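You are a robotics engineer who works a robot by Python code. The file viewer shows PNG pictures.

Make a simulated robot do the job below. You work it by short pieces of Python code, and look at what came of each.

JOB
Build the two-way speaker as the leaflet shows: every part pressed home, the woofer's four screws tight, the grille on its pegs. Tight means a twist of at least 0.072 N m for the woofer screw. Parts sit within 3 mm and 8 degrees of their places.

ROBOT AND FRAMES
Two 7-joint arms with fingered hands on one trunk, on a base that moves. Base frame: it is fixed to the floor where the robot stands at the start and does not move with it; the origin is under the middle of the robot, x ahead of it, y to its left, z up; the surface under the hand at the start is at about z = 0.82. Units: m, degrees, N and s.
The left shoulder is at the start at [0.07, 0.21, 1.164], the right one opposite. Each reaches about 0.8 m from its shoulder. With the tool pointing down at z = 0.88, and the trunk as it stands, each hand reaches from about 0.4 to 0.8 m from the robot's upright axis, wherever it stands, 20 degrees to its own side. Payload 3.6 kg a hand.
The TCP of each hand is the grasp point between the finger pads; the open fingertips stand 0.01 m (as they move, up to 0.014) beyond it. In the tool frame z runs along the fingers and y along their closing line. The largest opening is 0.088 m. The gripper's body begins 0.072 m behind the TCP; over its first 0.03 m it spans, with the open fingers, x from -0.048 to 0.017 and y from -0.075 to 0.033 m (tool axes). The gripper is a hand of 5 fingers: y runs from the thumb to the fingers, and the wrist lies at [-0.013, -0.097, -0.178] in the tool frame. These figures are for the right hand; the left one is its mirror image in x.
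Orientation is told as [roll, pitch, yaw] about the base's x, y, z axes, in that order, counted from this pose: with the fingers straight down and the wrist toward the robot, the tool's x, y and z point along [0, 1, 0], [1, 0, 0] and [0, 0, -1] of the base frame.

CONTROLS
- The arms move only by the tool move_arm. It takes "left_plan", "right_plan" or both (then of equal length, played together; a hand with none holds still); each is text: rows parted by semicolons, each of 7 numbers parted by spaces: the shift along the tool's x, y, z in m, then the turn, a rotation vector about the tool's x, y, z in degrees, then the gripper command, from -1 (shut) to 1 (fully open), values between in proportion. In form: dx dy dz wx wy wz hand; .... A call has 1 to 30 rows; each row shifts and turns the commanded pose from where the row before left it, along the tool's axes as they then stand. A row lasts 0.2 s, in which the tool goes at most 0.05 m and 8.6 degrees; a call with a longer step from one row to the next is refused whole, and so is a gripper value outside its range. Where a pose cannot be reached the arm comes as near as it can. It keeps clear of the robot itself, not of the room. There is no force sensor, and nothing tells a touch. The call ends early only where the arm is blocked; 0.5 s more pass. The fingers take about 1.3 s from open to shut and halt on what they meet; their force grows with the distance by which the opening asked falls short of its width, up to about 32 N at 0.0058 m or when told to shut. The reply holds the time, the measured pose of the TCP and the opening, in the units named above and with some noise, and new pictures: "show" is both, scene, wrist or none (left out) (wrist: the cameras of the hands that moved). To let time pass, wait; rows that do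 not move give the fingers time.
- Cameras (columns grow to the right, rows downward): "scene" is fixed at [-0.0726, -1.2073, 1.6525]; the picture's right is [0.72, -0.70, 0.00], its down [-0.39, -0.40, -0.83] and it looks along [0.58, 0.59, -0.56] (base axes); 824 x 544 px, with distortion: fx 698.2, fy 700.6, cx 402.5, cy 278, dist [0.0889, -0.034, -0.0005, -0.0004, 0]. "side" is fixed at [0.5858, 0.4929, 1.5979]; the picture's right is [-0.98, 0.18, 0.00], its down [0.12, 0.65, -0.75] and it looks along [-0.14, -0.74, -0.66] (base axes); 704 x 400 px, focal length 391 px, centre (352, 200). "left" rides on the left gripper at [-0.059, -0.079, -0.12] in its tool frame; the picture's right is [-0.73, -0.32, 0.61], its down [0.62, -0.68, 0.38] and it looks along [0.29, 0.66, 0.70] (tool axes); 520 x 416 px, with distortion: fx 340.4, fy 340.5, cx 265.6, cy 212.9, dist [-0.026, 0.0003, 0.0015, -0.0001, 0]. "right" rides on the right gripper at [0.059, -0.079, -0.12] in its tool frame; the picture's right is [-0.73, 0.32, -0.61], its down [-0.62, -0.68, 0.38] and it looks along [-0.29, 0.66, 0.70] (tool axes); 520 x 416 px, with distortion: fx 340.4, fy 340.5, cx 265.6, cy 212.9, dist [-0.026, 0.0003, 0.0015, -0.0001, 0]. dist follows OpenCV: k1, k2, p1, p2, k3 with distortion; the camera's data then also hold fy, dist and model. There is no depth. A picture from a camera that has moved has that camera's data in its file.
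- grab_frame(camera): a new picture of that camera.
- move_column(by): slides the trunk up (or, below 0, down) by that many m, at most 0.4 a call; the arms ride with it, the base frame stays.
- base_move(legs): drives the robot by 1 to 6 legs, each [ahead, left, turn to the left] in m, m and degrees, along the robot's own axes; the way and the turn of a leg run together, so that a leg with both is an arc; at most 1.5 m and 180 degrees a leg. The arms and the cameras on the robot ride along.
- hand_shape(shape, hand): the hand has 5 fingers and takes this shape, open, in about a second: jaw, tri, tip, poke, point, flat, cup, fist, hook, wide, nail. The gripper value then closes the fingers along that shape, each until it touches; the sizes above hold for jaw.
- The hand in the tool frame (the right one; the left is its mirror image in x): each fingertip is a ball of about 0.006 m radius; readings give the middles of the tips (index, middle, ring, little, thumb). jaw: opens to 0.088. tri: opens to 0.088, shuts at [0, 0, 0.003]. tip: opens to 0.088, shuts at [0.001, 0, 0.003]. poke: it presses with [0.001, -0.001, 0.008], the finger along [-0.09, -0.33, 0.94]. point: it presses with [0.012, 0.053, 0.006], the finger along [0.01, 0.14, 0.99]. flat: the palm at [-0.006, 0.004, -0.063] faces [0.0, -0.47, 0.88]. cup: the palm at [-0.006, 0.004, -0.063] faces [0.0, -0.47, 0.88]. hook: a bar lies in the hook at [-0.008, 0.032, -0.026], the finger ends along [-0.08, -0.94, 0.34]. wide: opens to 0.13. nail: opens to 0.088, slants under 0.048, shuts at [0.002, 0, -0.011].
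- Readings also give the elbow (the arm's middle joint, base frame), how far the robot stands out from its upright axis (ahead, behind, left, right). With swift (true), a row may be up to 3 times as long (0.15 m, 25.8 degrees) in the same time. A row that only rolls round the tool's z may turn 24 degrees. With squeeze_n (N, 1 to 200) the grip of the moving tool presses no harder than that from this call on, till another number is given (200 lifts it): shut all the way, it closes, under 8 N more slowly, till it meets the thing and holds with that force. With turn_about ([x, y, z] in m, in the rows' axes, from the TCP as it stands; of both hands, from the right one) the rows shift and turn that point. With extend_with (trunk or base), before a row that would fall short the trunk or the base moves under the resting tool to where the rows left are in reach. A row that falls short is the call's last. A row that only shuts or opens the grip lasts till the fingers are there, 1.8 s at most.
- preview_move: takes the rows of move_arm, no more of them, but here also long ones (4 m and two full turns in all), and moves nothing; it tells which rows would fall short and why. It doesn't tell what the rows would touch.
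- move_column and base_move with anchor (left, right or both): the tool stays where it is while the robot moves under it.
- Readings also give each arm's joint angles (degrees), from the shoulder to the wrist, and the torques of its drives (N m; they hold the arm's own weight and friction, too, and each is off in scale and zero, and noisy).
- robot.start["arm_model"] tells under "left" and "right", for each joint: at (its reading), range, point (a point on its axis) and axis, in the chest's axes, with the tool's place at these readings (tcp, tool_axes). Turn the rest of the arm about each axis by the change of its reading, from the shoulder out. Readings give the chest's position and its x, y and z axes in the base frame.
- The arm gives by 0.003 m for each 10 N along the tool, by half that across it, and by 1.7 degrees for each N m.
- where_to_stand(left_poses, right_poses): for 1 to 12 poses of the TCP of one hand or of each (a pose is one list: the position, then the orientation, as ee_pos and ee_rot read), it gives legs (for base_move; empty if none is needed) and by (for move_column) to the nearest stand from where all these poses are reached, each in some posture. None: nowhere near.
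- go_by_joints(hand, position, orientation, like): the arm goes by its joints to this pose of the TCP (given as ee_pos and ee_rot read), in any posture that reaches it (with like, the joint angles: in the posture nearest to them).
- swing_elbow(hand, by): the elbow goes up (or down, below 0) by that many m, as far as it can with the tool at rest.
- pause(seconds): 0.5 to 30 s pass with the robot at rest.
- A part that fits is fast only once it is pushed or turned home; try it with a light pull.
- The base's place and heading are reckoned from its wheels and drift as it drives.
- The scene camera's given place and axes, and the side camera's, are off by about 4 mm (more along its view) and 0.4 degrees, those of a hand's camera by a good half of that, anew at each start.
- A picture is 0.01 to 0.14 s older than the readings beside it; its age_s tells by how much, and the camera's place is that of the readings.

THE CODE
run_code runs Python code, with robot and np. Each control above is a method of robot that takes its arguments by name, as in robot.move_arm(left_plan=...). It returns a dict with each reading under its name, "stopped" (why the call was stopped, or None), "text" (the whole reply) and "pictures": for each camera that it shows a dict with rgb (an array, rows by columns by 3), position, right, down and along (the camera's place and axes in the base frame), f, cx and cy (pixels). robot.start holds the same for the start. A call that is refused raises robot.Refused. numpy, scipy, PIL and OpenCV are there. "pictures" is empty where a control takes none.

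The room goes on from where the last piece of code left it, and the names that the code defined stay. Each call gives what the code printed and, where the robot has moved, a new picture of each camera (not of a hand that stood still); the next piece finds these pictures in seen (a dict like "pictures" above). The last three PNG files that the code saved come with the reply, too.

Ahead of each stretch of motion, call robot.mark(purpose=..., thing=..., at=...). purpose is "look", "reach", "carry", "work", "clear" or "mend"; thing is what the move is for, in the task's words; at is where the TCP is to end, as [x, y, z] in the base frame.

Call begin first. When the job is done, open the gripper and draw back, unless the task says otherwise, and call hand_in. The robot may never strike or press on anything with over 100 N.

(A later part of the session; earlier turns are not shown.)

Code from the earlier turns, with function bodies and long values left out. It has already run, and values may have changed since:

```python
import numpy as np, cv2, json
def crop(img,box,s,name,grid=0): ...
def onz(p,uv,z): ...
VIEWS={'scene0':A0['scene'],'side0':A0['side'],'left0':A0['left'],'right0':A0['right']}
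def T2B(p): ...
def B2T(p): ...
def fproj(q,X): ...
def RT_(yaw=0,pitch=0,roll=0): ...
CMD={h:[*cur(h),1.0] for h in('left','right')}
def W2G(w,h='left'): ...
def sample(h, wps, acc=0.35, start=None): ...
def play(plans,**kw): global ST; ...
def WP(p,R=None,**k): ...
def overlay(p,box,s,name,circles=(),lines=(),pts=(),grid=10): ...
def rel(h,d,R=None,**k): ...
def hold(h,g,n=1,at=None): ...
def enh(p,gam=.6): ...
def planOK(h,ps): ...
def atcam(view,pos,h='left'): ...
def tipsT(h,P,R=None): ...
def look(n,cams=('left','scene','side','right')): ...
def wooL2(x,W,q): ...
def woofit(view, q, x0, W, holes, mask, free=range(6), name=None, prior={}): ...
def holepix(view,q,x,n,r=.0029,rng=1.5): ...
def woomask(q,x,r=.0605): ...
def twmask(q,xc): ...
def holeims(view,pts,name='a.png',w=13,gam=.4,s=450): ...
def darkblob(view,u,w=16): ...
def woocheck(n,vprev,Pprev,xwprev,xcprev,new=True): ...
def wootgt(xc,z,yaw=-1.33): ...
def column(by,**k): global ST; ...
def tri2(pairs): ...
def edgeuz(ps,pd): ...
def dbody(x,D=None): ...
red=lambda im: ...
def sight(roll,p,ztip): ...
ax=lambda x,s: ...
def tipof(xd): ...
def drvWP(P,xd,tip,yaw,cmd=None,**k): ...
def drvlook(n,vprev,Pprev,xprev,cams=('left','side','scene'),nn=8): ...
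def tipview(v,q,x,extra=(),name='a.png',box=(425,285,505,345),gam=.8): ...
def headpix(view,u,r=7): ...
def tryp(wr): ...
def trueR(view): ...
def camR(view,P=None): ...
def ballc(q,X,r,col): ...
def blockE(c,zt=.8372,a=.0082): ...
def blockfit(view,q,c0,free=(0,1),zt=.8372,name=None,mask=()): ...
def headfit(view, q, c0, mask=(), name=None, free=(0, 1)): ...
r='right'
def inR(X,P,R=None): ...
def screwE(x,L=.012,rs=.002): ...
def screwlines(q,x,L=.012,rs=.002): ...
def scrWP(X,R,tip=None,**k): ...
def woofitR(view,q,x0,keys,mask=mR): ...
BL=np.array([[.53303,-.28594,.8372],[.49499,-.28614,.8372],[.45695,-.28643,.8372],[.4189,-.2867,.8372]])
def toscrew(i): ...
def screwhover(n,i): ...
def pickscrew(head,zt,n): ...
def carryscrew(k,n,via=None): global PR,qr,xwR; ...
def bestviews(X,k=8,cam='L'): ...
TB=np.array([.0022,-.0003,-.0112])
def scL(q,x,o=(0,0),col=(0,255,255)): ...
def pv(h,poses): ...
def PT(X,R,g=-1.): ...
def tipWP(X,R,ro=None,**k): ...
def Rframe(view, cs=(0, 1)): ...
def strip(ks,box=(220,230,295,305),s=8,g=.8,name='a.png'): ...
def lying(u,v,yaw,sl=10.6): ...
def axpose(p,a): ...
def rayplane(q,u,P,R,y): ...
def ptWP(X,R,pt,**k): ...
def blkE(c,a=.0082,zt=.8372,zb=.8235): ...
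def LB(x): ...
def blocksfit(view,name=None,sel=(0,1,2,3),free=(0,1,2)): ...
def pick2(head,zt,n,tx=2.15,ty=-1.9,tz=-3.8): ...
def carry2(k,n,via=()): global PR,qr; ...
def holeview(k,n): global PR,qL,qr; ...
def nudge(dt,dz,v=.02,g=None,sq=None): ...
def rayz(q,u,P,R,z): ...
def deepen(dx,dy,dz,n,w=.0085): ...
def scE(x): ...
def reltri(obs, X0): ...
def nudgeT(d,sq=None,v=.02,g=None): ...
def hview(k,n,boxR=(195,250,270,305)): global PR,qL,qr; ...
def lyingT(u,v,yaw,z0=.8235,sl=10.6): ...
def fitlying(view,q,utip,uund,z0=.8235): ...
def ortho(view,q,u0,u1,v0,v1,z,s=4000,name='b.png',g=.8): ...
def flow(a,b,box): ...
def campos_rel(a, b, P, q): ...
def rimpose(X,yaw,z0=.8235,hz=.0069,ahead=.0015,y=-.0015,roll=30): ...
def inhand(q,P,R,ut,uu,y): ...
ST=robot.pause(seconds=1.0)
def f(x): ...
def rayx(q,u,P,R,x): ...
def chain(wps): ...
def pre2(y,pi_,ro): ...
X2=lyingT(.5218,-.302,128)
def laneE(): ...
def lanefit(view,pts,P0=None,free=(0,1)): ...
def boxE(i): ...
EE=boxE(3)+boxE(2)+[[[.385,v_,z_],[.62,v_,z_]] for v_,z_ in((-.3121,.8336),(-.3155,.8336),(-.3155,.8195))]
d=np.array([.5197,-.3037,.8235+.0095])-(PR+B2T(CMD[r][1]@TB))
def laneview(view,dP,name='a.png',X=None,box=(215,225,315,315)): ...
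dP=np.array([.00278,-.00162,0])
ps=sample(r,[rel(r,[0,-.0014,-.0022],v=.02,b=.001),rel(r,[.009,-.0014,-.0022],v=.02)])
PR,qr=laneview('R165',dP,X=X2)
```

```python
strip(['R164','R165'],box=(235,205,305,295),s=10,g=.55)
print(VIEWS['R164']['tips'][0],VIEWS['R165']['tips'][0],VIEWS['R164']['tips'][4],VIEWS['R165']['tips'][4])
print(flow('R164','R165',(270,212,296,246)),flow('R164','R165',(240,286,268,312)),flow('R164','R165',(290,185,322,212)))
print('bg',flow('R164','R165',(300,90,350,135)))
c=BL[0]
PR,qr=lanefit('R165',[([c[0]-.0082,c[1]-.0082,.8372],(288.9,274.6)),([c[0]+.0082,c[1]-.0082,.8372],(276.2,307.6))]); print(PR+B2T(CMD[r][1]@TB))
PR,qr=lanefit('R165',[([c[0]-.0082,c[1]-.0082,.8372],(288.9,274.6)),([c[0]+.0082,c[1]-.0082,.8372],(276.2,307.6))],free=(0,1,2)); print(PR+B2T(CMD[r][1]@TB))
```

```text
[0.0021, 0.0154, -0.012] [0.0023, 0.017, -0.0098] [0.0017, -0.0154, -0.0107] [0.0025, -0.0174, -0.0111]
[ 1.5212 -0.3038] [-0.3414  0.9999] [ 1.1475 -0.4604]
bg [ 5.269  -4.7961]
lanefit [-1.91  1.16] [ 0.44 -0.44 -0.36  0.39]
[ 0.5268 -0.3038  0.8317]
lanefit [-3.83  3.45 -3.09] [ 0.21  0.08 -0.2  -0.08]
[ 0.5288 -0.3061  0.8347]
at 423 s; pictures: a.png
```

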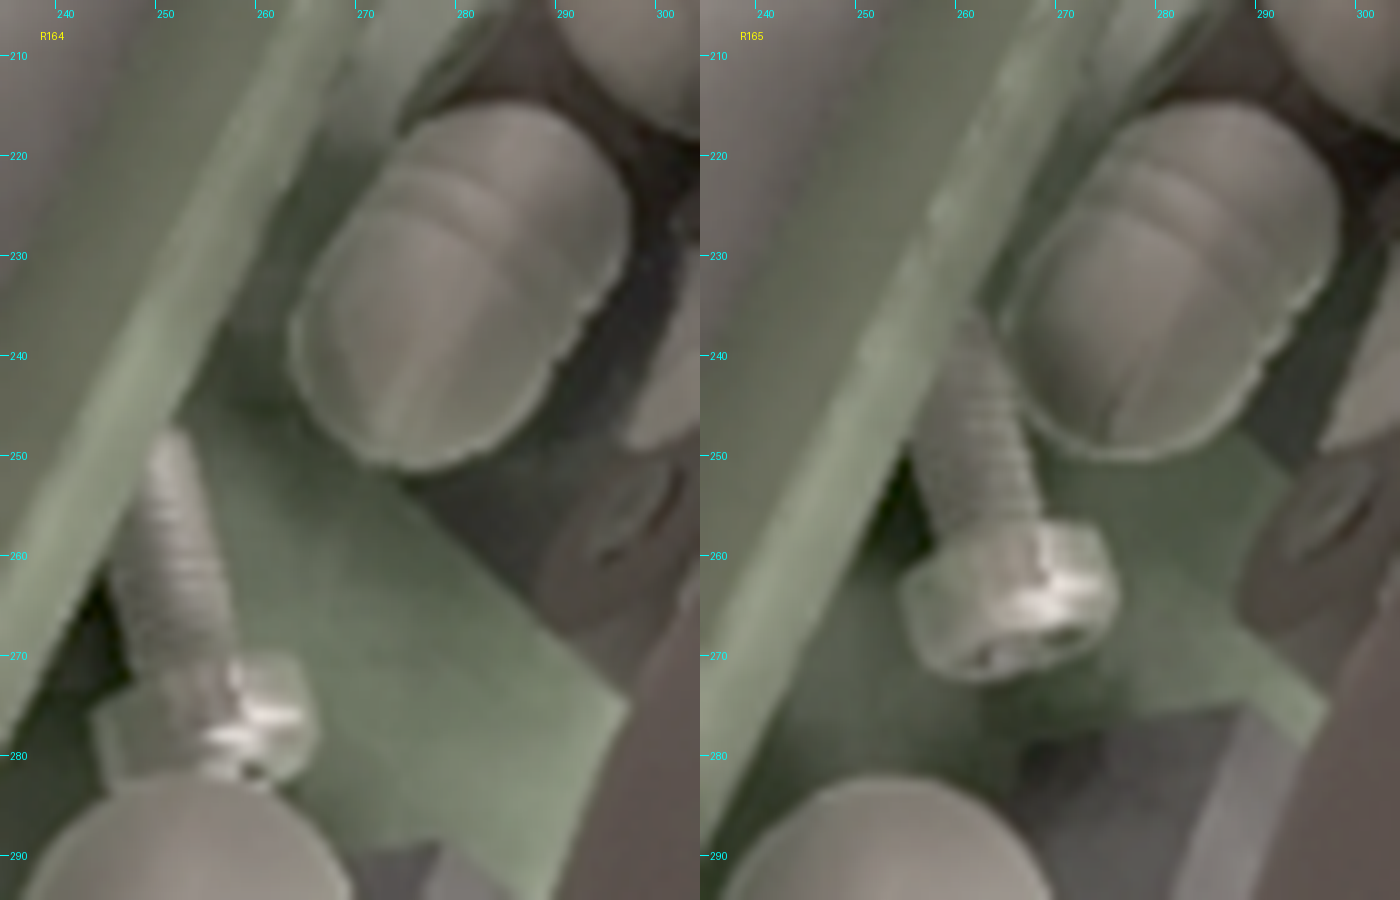

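```python
ps=sample(r,[rel(r,[.0003,-.0006,.0003],v=.01)]); ps+=hold(r,-1.,1,at=ps[-1])
play({r:ps},squeeze_n=4); look(166,('right',)); PR,qr=laneview('R166',np.array([.002,-.0012,0])); print(PR+B2T(CMD[r][1]@TB),ST['right_fingertips'][0],ST['right_fingertips'][4])
```

```text
TEXT: ["right joints allow a turn about the tool's z of: [100.0, 0.0]"]
right t 424.7 T [ 0.5254 -0.2986  0.821 ] rpy [ -6.    3.9 179.9] err mm [-3.1  2.1  1.7] deg [ 0.   0.1 -0.1] w 0.0005 chest 1.2333 
   q [73.0, -18.5, -120.0, 36.5, -48.9, 79.1, 44.8] 
   tq [13.07, 0.0, 1.63, -1.53, -0.57, 0.32, 0.08] stopped None
R166 tool by cam pose [ 0.5263 -0.2976  0.8219] minus cmd [-2.2  3.1  2.6] [ 0.14  0.11 -0.15]
[ 0.5274 -0.3026  0.8324] [0.0021, 0.0056, -0.0098] [0.0021, -0.0074, -0.012]
at 425 s; pictures: scene, right, side, a.png
```

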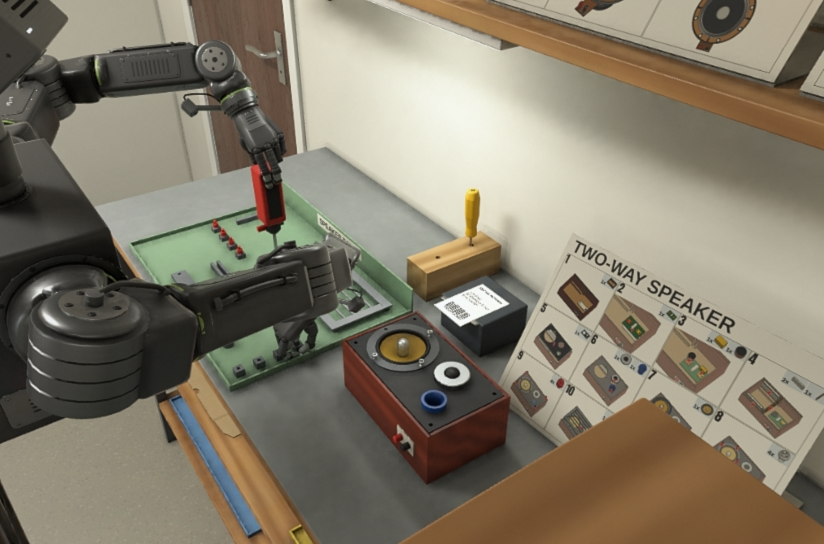

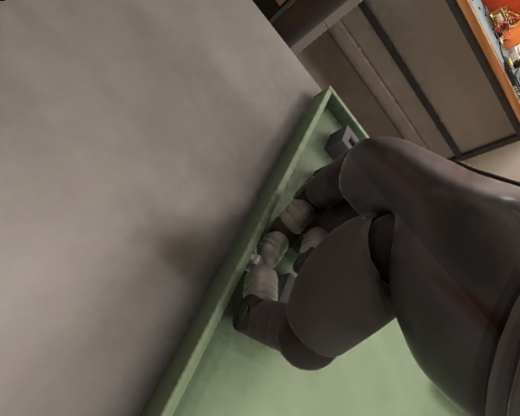

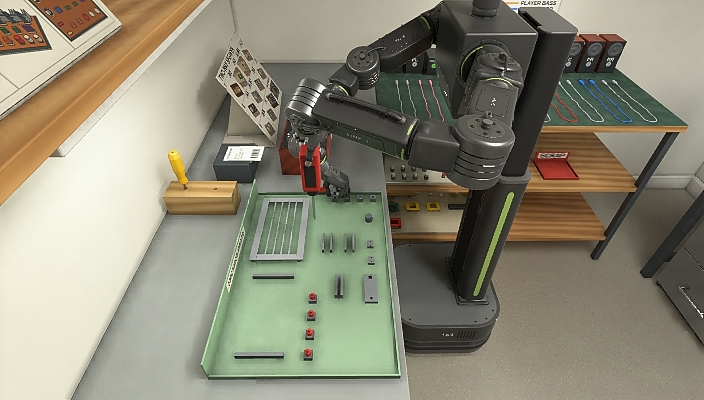

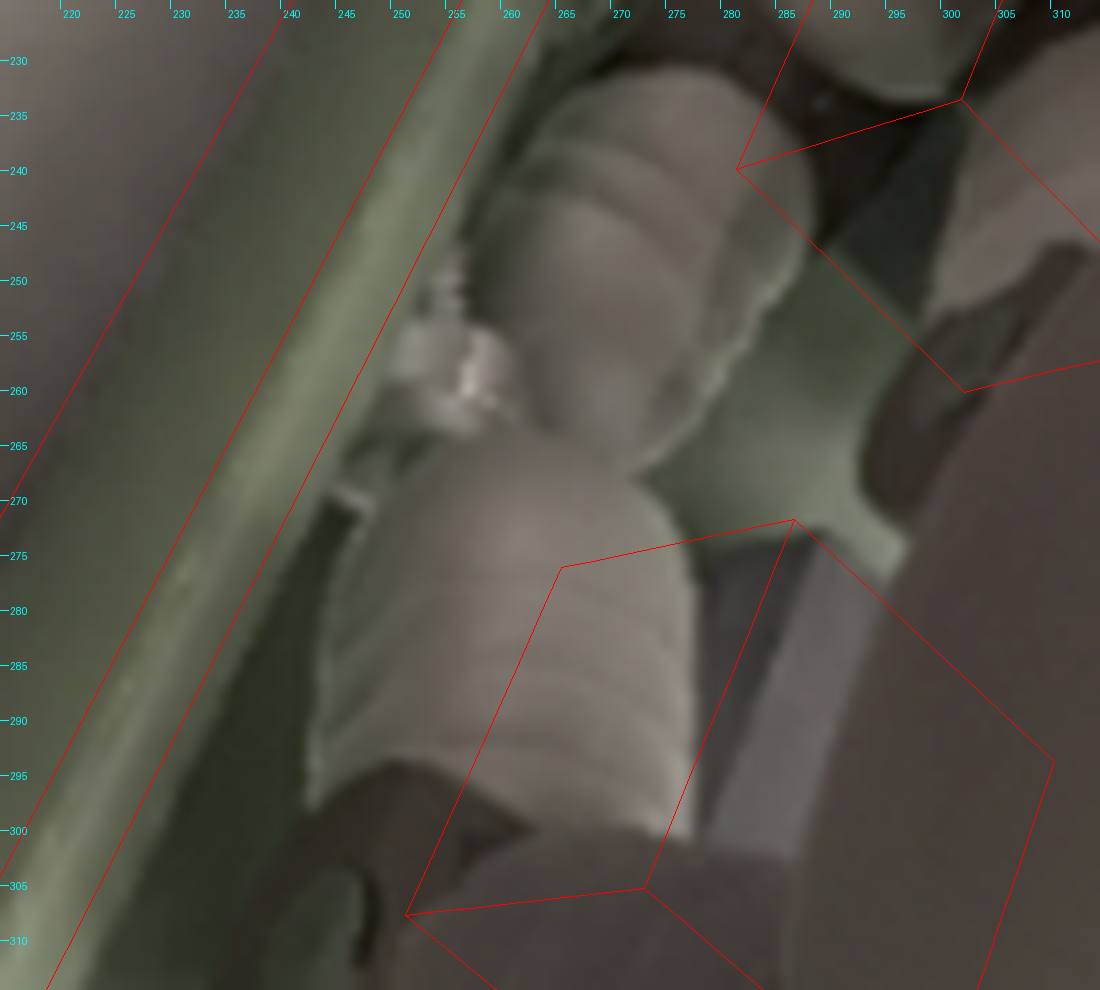

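```python
ps=sample(r,[rel(r,[0,.0022,.001],v=.012)]); ps+=hold(r,W2G(.024,r),1,at=ps[-1])
play({r:ps},squeeze_n=4); look(167,('right','left')); PR,qr=laneview('R167',np.array([.002,-.0012,0])); print(PR+B2T(CMD[r][1]@TB),ST['right_fingertips'][0],ST['right_fingertips'][4])
crop(enh(VIEWS['L167'],.8),(380,130,460,210),11,'b.png',10)
```

```text
TEXT: ["right joints allow a turn about the tool's z of: [100.0, 0.0]"]
right t 426.7 T [ 0.5266 -0.2979  0.8213] rpy [  -6.1    3.9 -180. ] err mm [-1.9  0.6  1. ] deg [0.1 0.1 0. ] w 0.0265 chest 1.2336 
   q [71.8, -18.5, -116.9, 35.6, -52.4, 80.4, 45.2] 
   tq [13.35, -2.16, 3.01, -1.1, 0.13, 0.11, -0.02] stopped None
L167 tool by cam pose [ 0.5752 -0.1333  1.0952] minus cmd [ 0.3  1.3 -2.5] [-0.25 -0.29  0.2 ]
R167 tool by cam pose [ 0.5265 -0.2965  0.8217] minus cmd [-2.   2.   1.4] [ 0.23  0.17 -0.08]
[ 0.5281 -0.3017  0.8324] [0.0013, 0.0188, -0.0104] [0.0018, -0.0191, -0.0112]
at 427 s; pictures: scene, right, side, a.png, b.png
```

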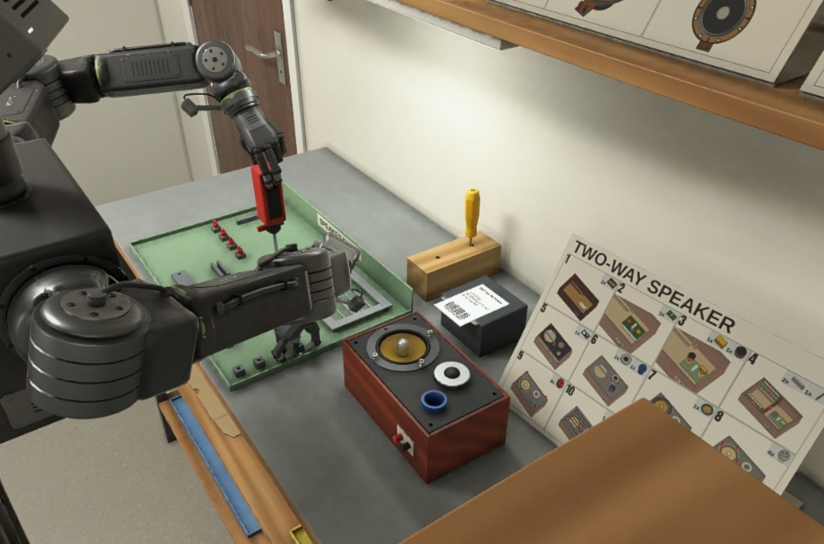

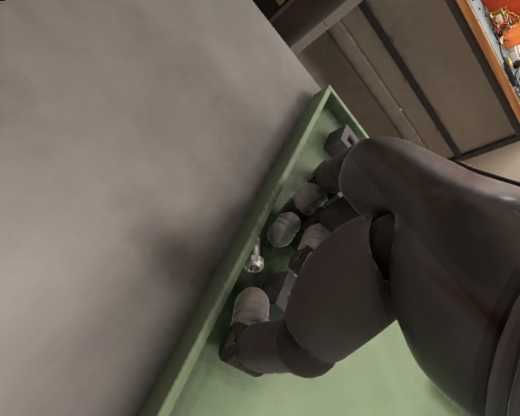

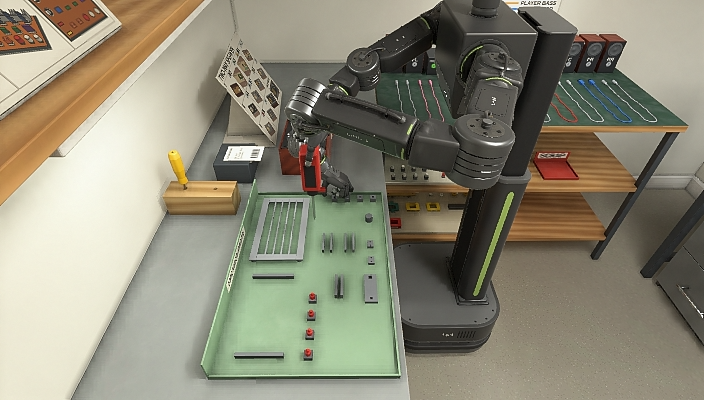

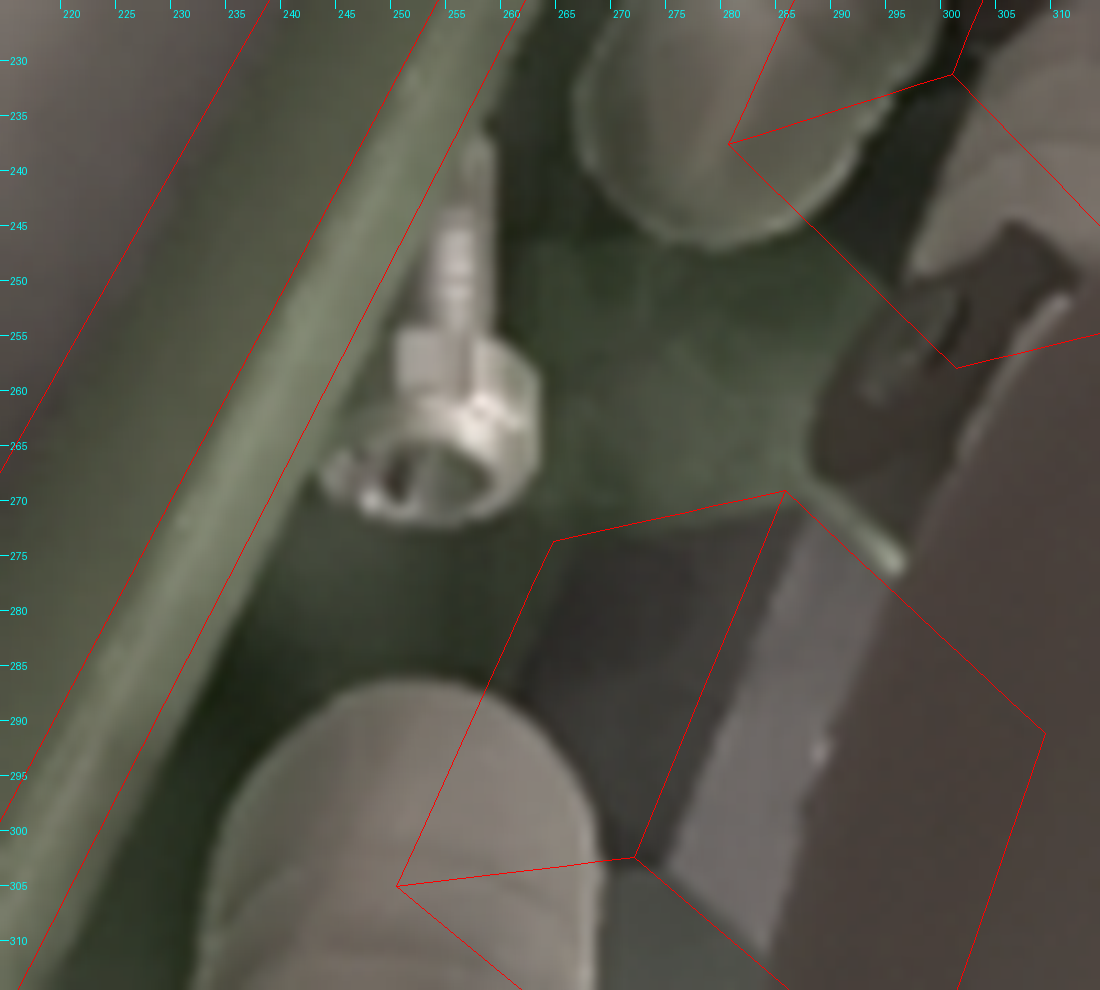

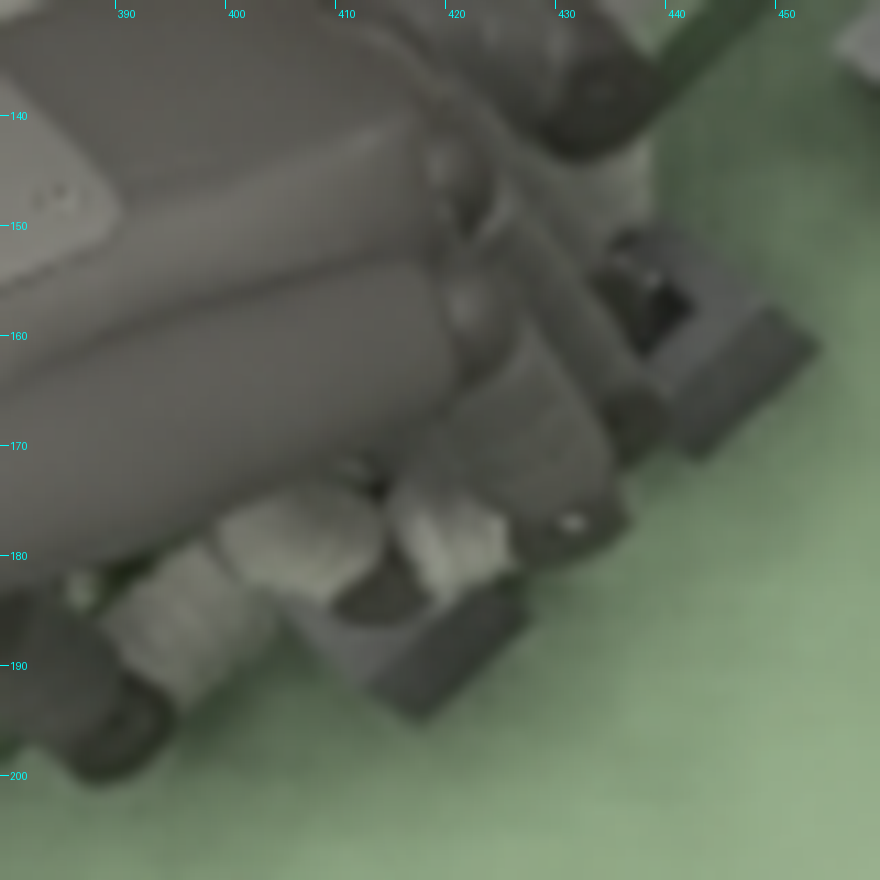

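```python
c=BL[0]
PR,qr=lanefit('R167',[([c[0]-.0082,c[1]-.0082,.8372],(288.2,270.6)),([c[0]+.0082,c[1]-.0082,.8372],(275.2,303.6))]); print(PR+B2T(CMD[r][1]@TB))
b_,a_,yw,ln=fitlying('R167',qr,(254,236.5),(253,260.5)); print(b_,a_,yw,ln)
X2=lyingT(b_[0],b_[1],yw)
overlay(enh(VIEWS['R167'],.7),(230,222,290,292),15,'a.png',lines=scL(qr,X2)+[(fproj(qr,T2B(np.linspace(e[0],e[1],8))),(255,0,0)) for e in laneE()],grid=5)
```

```text
lanefit [-2.39  2.7 ] [ 0.24 -0.13 -0.2   0.11]
[ 0.5285 -0.3032  0.8324]
[ 0.5272 -0.3067  0.8281] [ 0.516  -0.3106  0.826 ] 108.87053202207542 0.011969025425566883
at 427 s; pictures: a.png
```

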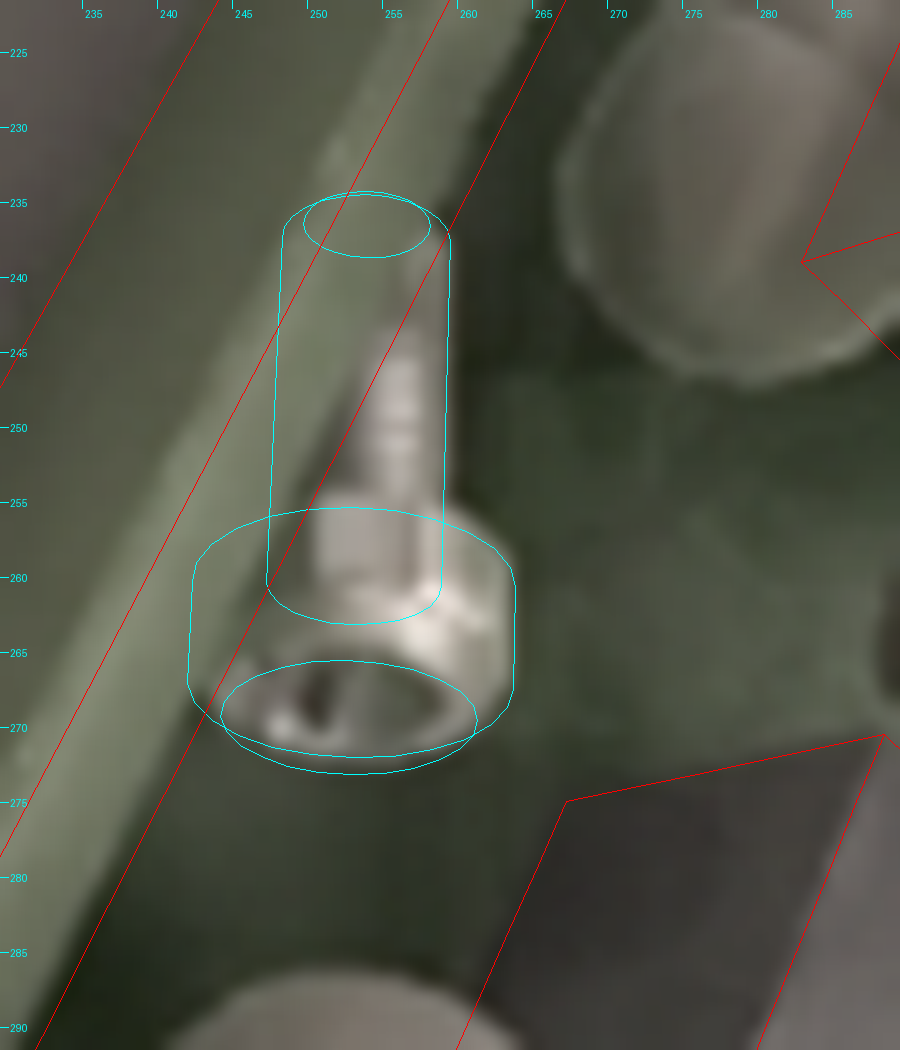

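```python
C=PR+B2T(CMD[r][1]@TB); print(C,tipsT(r,PR)[[0,4]])
R3=RT_(180,5,-6)
ps=sample(r,[rel(r,[-.008,-.0012,0],v=.03,b=.001),rel(r,[-.0135,-.0012,0],v=.02,b=.0003),rel(r,[-.012,-.0015,.011],v=.04,b=.002),rel(r,[.0105,-.0042,.012],R3,v=.05)])
print(len(ps),planOK(r,ps))
if planOK(r,ps):
    play({r:ps}); look(168,('right',)); PR,qr=laneview('R168',np.array([.0024,-.002,0])); print(PR+B2T(CMD[r][1]@TB),tipsT(r,PR)[[0,4]])
```

```text
[ 0.5285 -0.3032  0.8324] [[ 0.5095 -0.3023  0.8304]
 [ 0.5472 -0.3028  0.8338]]
7 True
TEXT: ["right joints allow a turn about the tool's z of: [100.0, 0.0]"]
right t 429.3 T [ 0.5358 -0.3024  0.8315] rpy [ -5.9   4.9 179.9] err mm [-3.2  0.3 -0.8] deg [-0.1  0.1 -0.1] w 0.0236 chest 1.2315 
   q [74.1, -16.8, -116.1, 38.7, -52.9, 80.2, 46.5] 
   tq [13.74, -2.2, 3.35, -0.38, 0.34, 0.17, 0.08] stopped None
R168 tool by cam pose [ 0.537  -0.3023  0.8329] minus cmd [-2.   0.4  0.6] [ 0.07  0.02 -0.02]
[ 0.5381 -0.3077  0.8431] [[ 0.5201 -0.3078  0.8408]
 [ 0.5567 -0.3078  0.8447]]
at 429 s; pictures: scene, right, side, a.png
```

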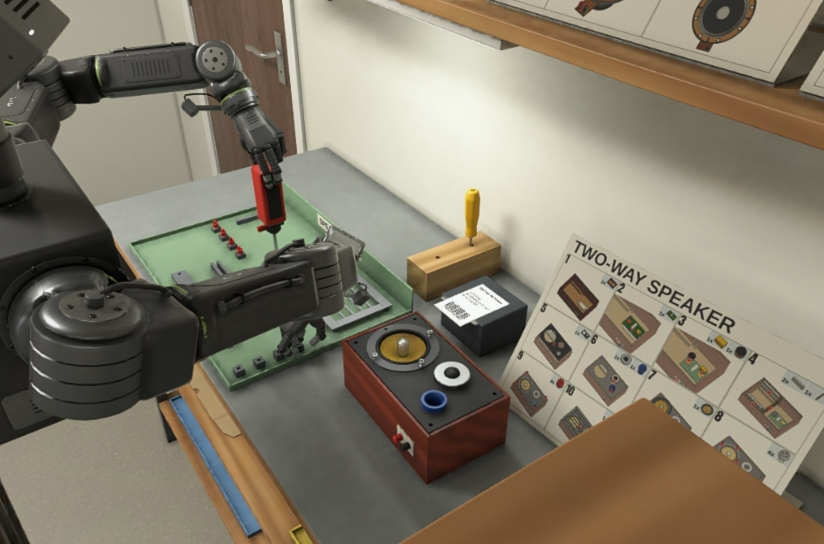

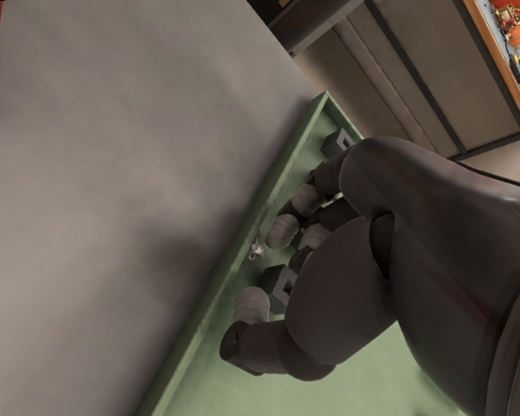

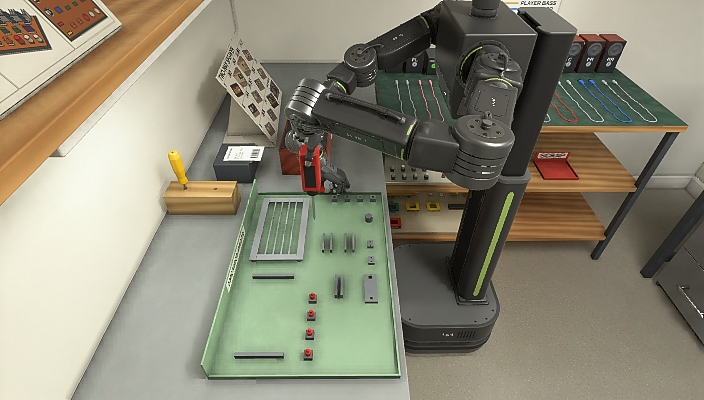

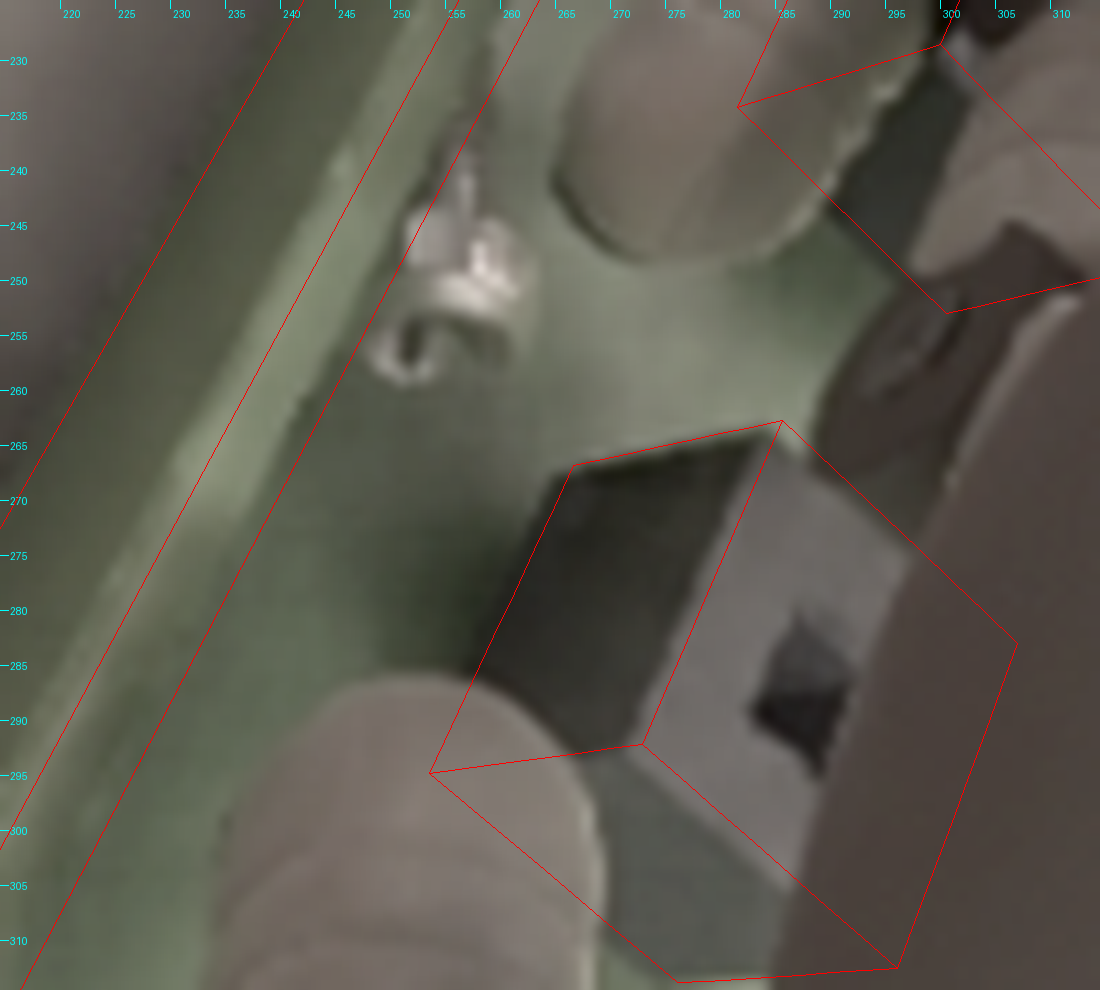

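```python
c=BL[0]
pts=[([c[0]-.0082,c[1]-.0082,.8372],(283.9,263.8)),([c[0]+.0082,c[1]-.0082,.8372],(271.3,292.8)),([c[0]-.0082,c[1]-.0082,.8235],(265,267.8))]
PR,qr=lanefit('R168',pts); print(PR+B2T(CMD[r][1]@TB),tipsT(r,PR)[[0,4]])
ht=B2T(onz(qr,(254.3,254.8),.8235+.0054)); print('head top',ht)
hd=105; xh=np.array([-np.sin(np.radians(hd)),np.cos(np.radians(hd))]); X2=lyingT(*(ht[:2]+xh*.0041),hd); print(X2)
R_=CMD[r][1]
for u in[(264.6,240.6),(270.5,247.6)]:
    for zz in(-.003,-.0045): print(u,zz,(rayz(qr,u,PR,R_,zz)*1000).round(1),PR+B2T(R_@rayz(qr,u,PR,R_,zz)))
for xx in(.001,.002): print('ball',(rayx(qr,(277.7,235.3),PR,R_,xx)*1000).round(1))
print(ST['right_fingertips'][0])
overlay(enh(VIEWS['R168'],.7),(235,215,300,275),15,'a.png',lines=scL(qr,X2)+[(fproj(qr,T2B(np.linspace(e[0],e[1],8))),(255,0,0)) for e in laneE()],grid=5)
```

```text
lanefit [-1.43  1.35] [ 0.14 -0.29 -0.16  0.42  0.07 -0.18]
[ 0.5372 -0.3071  0.8431] [[ 0.5191 -0.3072  0.8408]
 [ 0.5557 -0.3072  0.8447]]
head top [ 0.527  -0.3059  0.8289]
[  0.5231  -0.3069   0.8282 -20.5502  76.6945   0.    ]
(264.6, 240.6) -0.003 [ 2.8 17.5 -3. ] [ 0.5202 -0.3068  0.8333]
(264.6, 240.6) -0.0045 [ 3.5 16.2 -4.5] [ 0.5213 -0.3077  0.8349]
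(270.5, 247.6) -0.003 [-1.5 16.5 -3. ] [ 0.5211 -0.3026  0.8339]
(270.5, 247.6) -0.0045 [-0.7 15.2 -4.5] [ 0.5222 -0.3035  0.8354]
ball [ 1.  19.2 -9.9]
ball [  2.   17.5 -11.8]
[0.0024, 0.0179, -0.0105]
at 429 s; pictures: a.png
```

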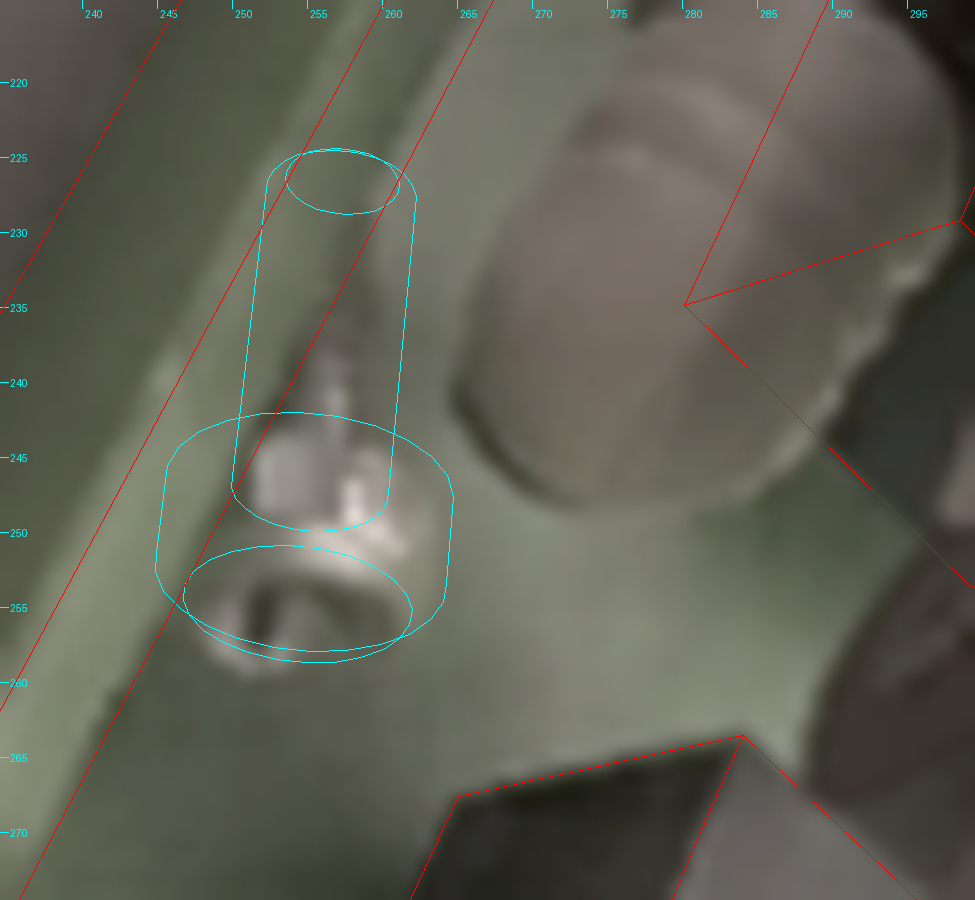

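```python
d0=np.array([.0029,-.0015,0])
ps=sample(r,[rel(r,d0+[0,0,-.0005],v=.02,b=.0005),rel(r,d0+[0,0,-.003],v=.015,b=.0004),rel(r,d0+[-.002,.0065,-.0032],v=.018,b=.002),rel(r,d0+[-.0055,.0135,-.0032],v=.018)])
print(len(ps),planOK(r,ps))
if planOK(r,ps):
    play({r:ps}); look(169,('right',)); PR,qr=laneview('R169',np.array([.002,-.0016,0]),box=(225,205,325,300)); print(PR+B2T(CMD[r][1]@TB),tipsT(r,PR)[[0,4]])
```

```text
6 True
TEXT: ["right joints allow a turn about the tool's z of: [220.0, 0.0]"]
right t 431.0 T [ 0.5337 -0.2931  0.8308] rpy [  -6.     4.8 -179.6] err mm [-2.7 -2.4  1.7] deg [-0.   0.2  0.4] w 0.0225 chest 1.2318 
   q [73.2, -20.9, -119.4, 32.0, -49.4, 81.5, 43.8] 
   tq [10.57, -6.29, 4.34, 0.5, 1.46, -0.51, 0.02] stopped None
R169 tool by cam pose [ 0.5358 -0.2923  0.8314] minus cmd [-0.6 -1.6  2.3] [0.04 0.29 0.29]
[ 0.5361 -0.2976  0.842 ] [[ 0.5202 -0.2972  0.8397]
 [ 0.5546 -0.2977  0.8436]]
at 431 s; pictures: scene, right, side, a.png
```

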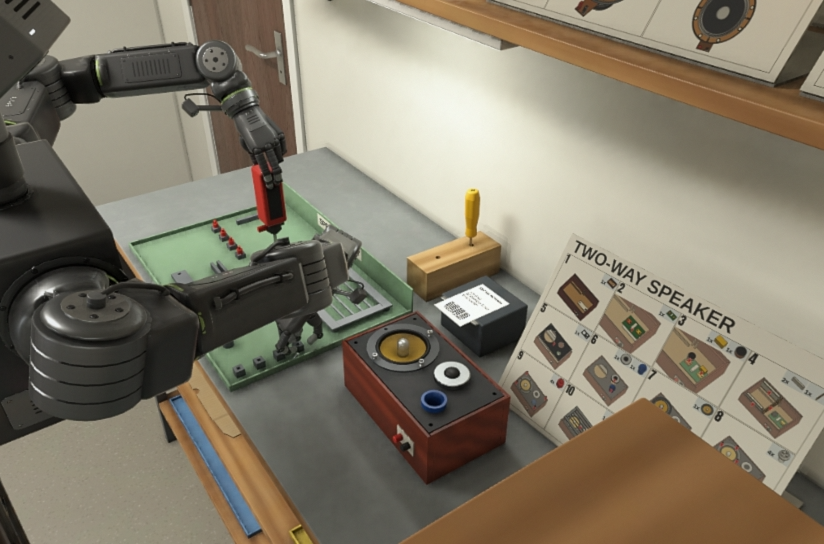

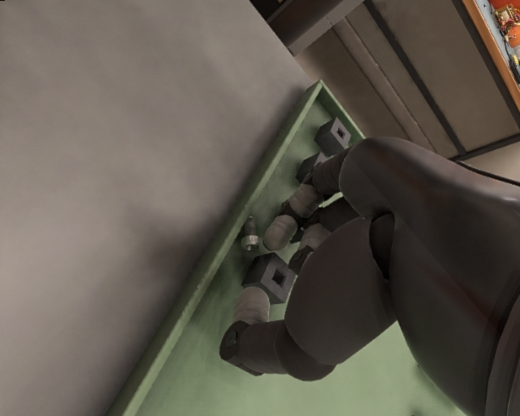

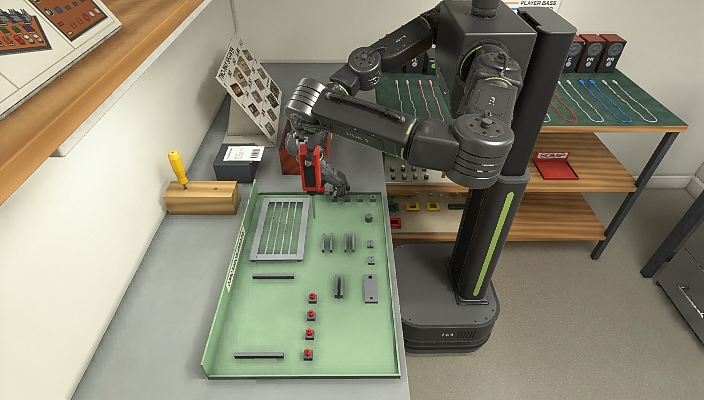

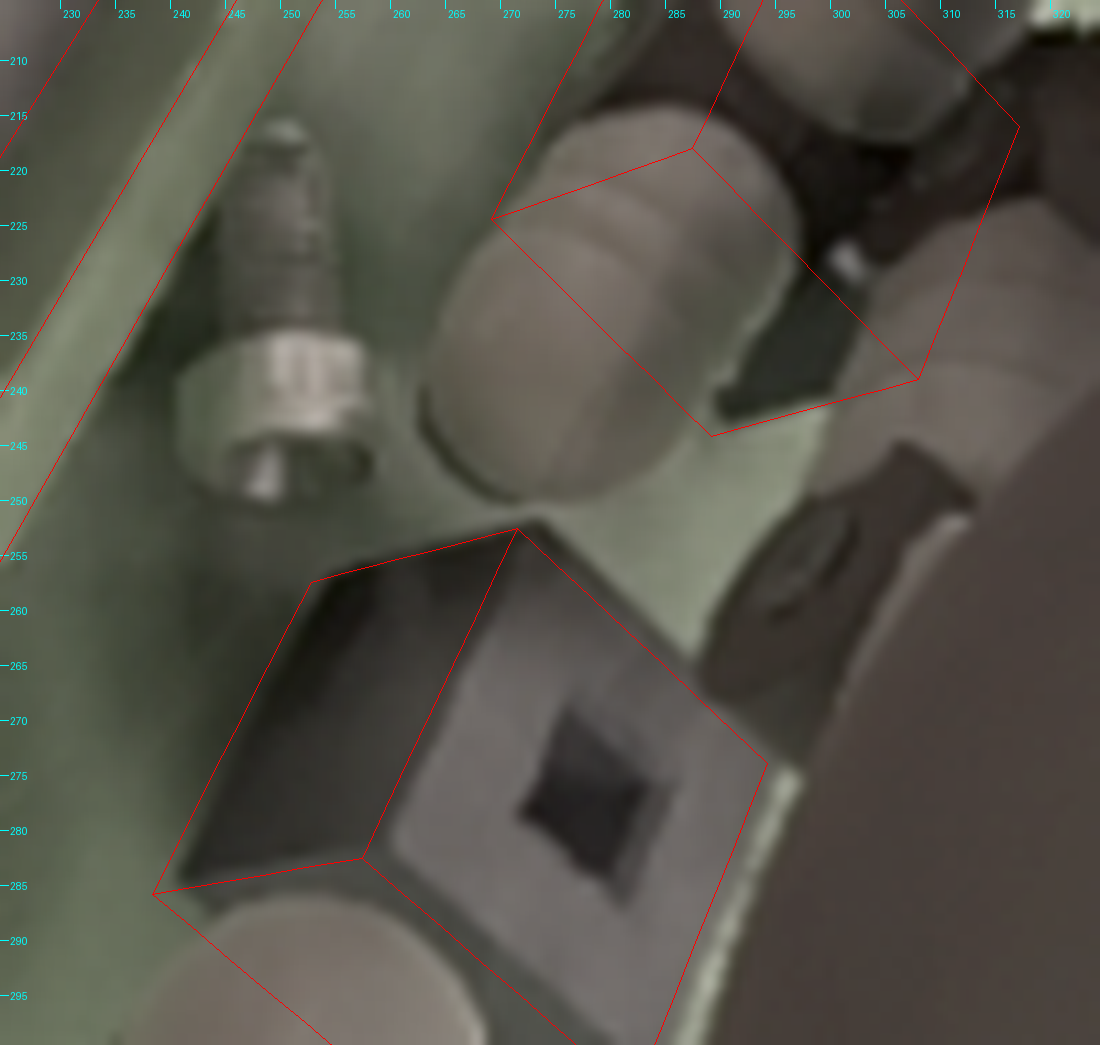

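```python
c=BL[0]
pts=[([c[0]-.0082,c[1]-.0082,.8372],(273.3,251.7)),([c[0]+.0082,c[1]-.0082,.8372],(259.7,281.7)),([c[0]+.0082,c[1]-.0082,.8235],(240.3,284.8)),([BL[1][0]+.0082,BL[1][1]+.0082,.8235],(289.8,242.6))]
PR,qr=lanefit('R169',pts); print(PR+B2T(CMD[r][1]@TB),tipsT(r,PR)[[0,4]])
b_,a_,yw,ln=fitlying('R169',qr,(249.2,217.6),(249.8,239.3)); print(b_,a_,yw,ln)
X2=lyingT(b_[0],b_[1],yw)
overlay(enh(VIEWS['R169'],.7),(228,205,298,270),15,'a.png',lines=scL(qr,X2)+[(fproj(qr,T2B(np.linspace(e[0],e[1],8))),(255,0,0)) for e in laneE()],grid=5)
```

```text
lanefit [-3.02  2.19] [-0.05 -0.13 -0.42 -0.37 -0.1  -0.13  0.7   0.78]
[ 0.5371 -0.2982  0.842 ] [[ 0.5212 -0.2978  0.8397]
 [ 0.5556 -0.2983  0.8436]]
[ 0.5225 -0.3031  0.8281] [ 0.5119 -0.3079  0.826 ] 114.65667185431936 0.011788350724623056
at 431 s; pictures: a.png
```

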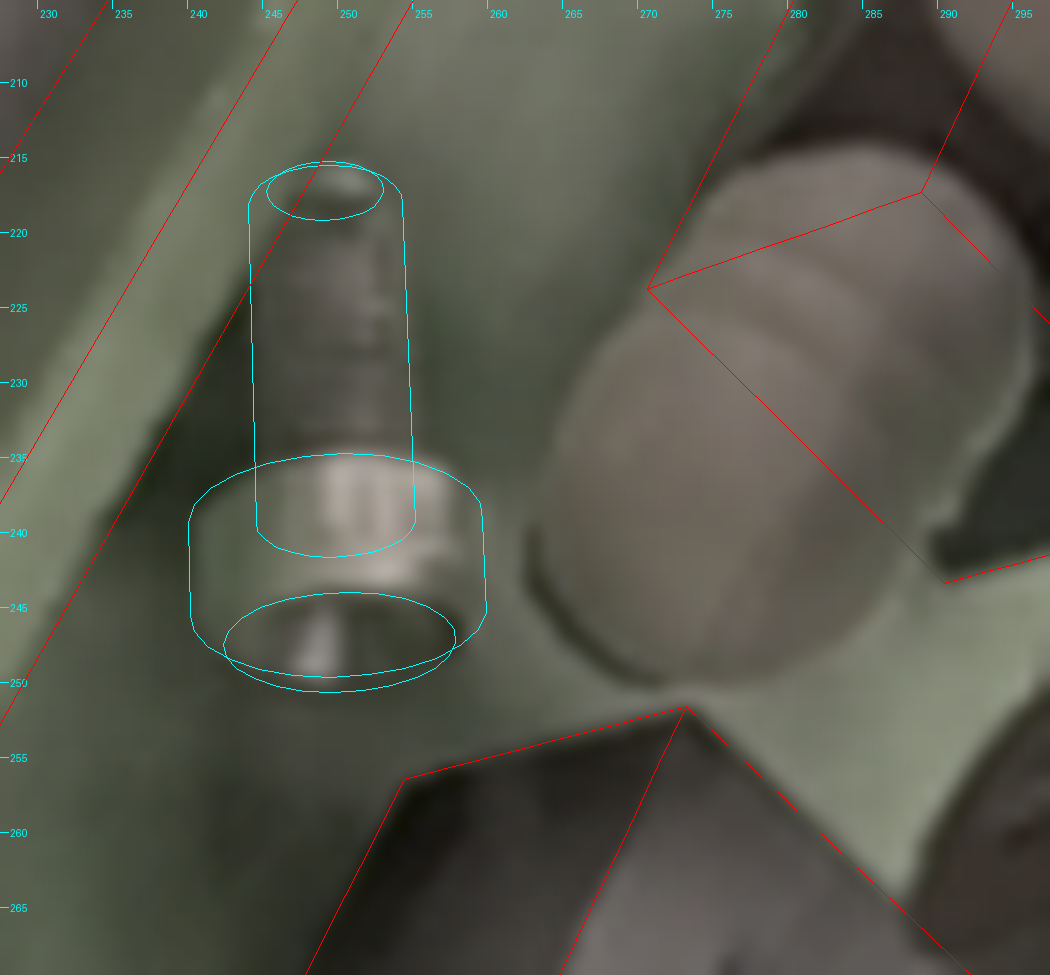

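```python
IB=np.array([.0017,.0178,-.0112]); RO3=np.array([0,-.001,.0014]); R5=RT_(180,10,-6)
def iWP(X,R,**k): return WP(np.array(X)-B2T(R@IB)-RO3,R,**k)
print(PR+B2T(CMD[r][1]@IB))
ps=sample(r,[iWP([.520,-.298,.843],RT_(180,6.5,-6),v=.03,b=.002),iWP([.5245,-.3086,.8425],R5,v=.04,b=.001),iWP([.5245,-.3086,.8388],R5,v=.02)])
print(len(ps),planOK(r,ps))
if planOK(r,ps):
    play({r:ps}); look(170,('right',)); PR,qr=laneview('R170',np.array([.002,-.0016,0]),box=(225,205,325,300),X=X2); print(PR+B2T(CMD[r][1]@IB))
```

```text
[ 0.5191 -0.2977  0.8405]
5 True
TEXT: ["right joints allow a turn about the tool's z of: [90.0, -20.0]"]
right t 432.5 T [ 0.5404 -0.3053  0.8315] rpy [  -5.8   10.  -179.7] err mm [-3.6 -0.6  1.8] deg [-0.2 -0.   0.3] w 0.0246 chest 1.2339 
   q [75.7, -14.0, -115.8, 46.3, -57.8, 74.7, 50.7] 
   tq [12.97, -1.55, 3.92, -0.66, 0.26, 0.2, 0.07] stopped None
R170 tool by cam pose [ 0.541  -0.3043  0.8314] minus cmd [-3.   0.4  1.7] [-0.05  0.04  0.15]
[ 0.5232 -0.3093  0.8392]
at 433 s; pictures: scene, right, side, a.png
```

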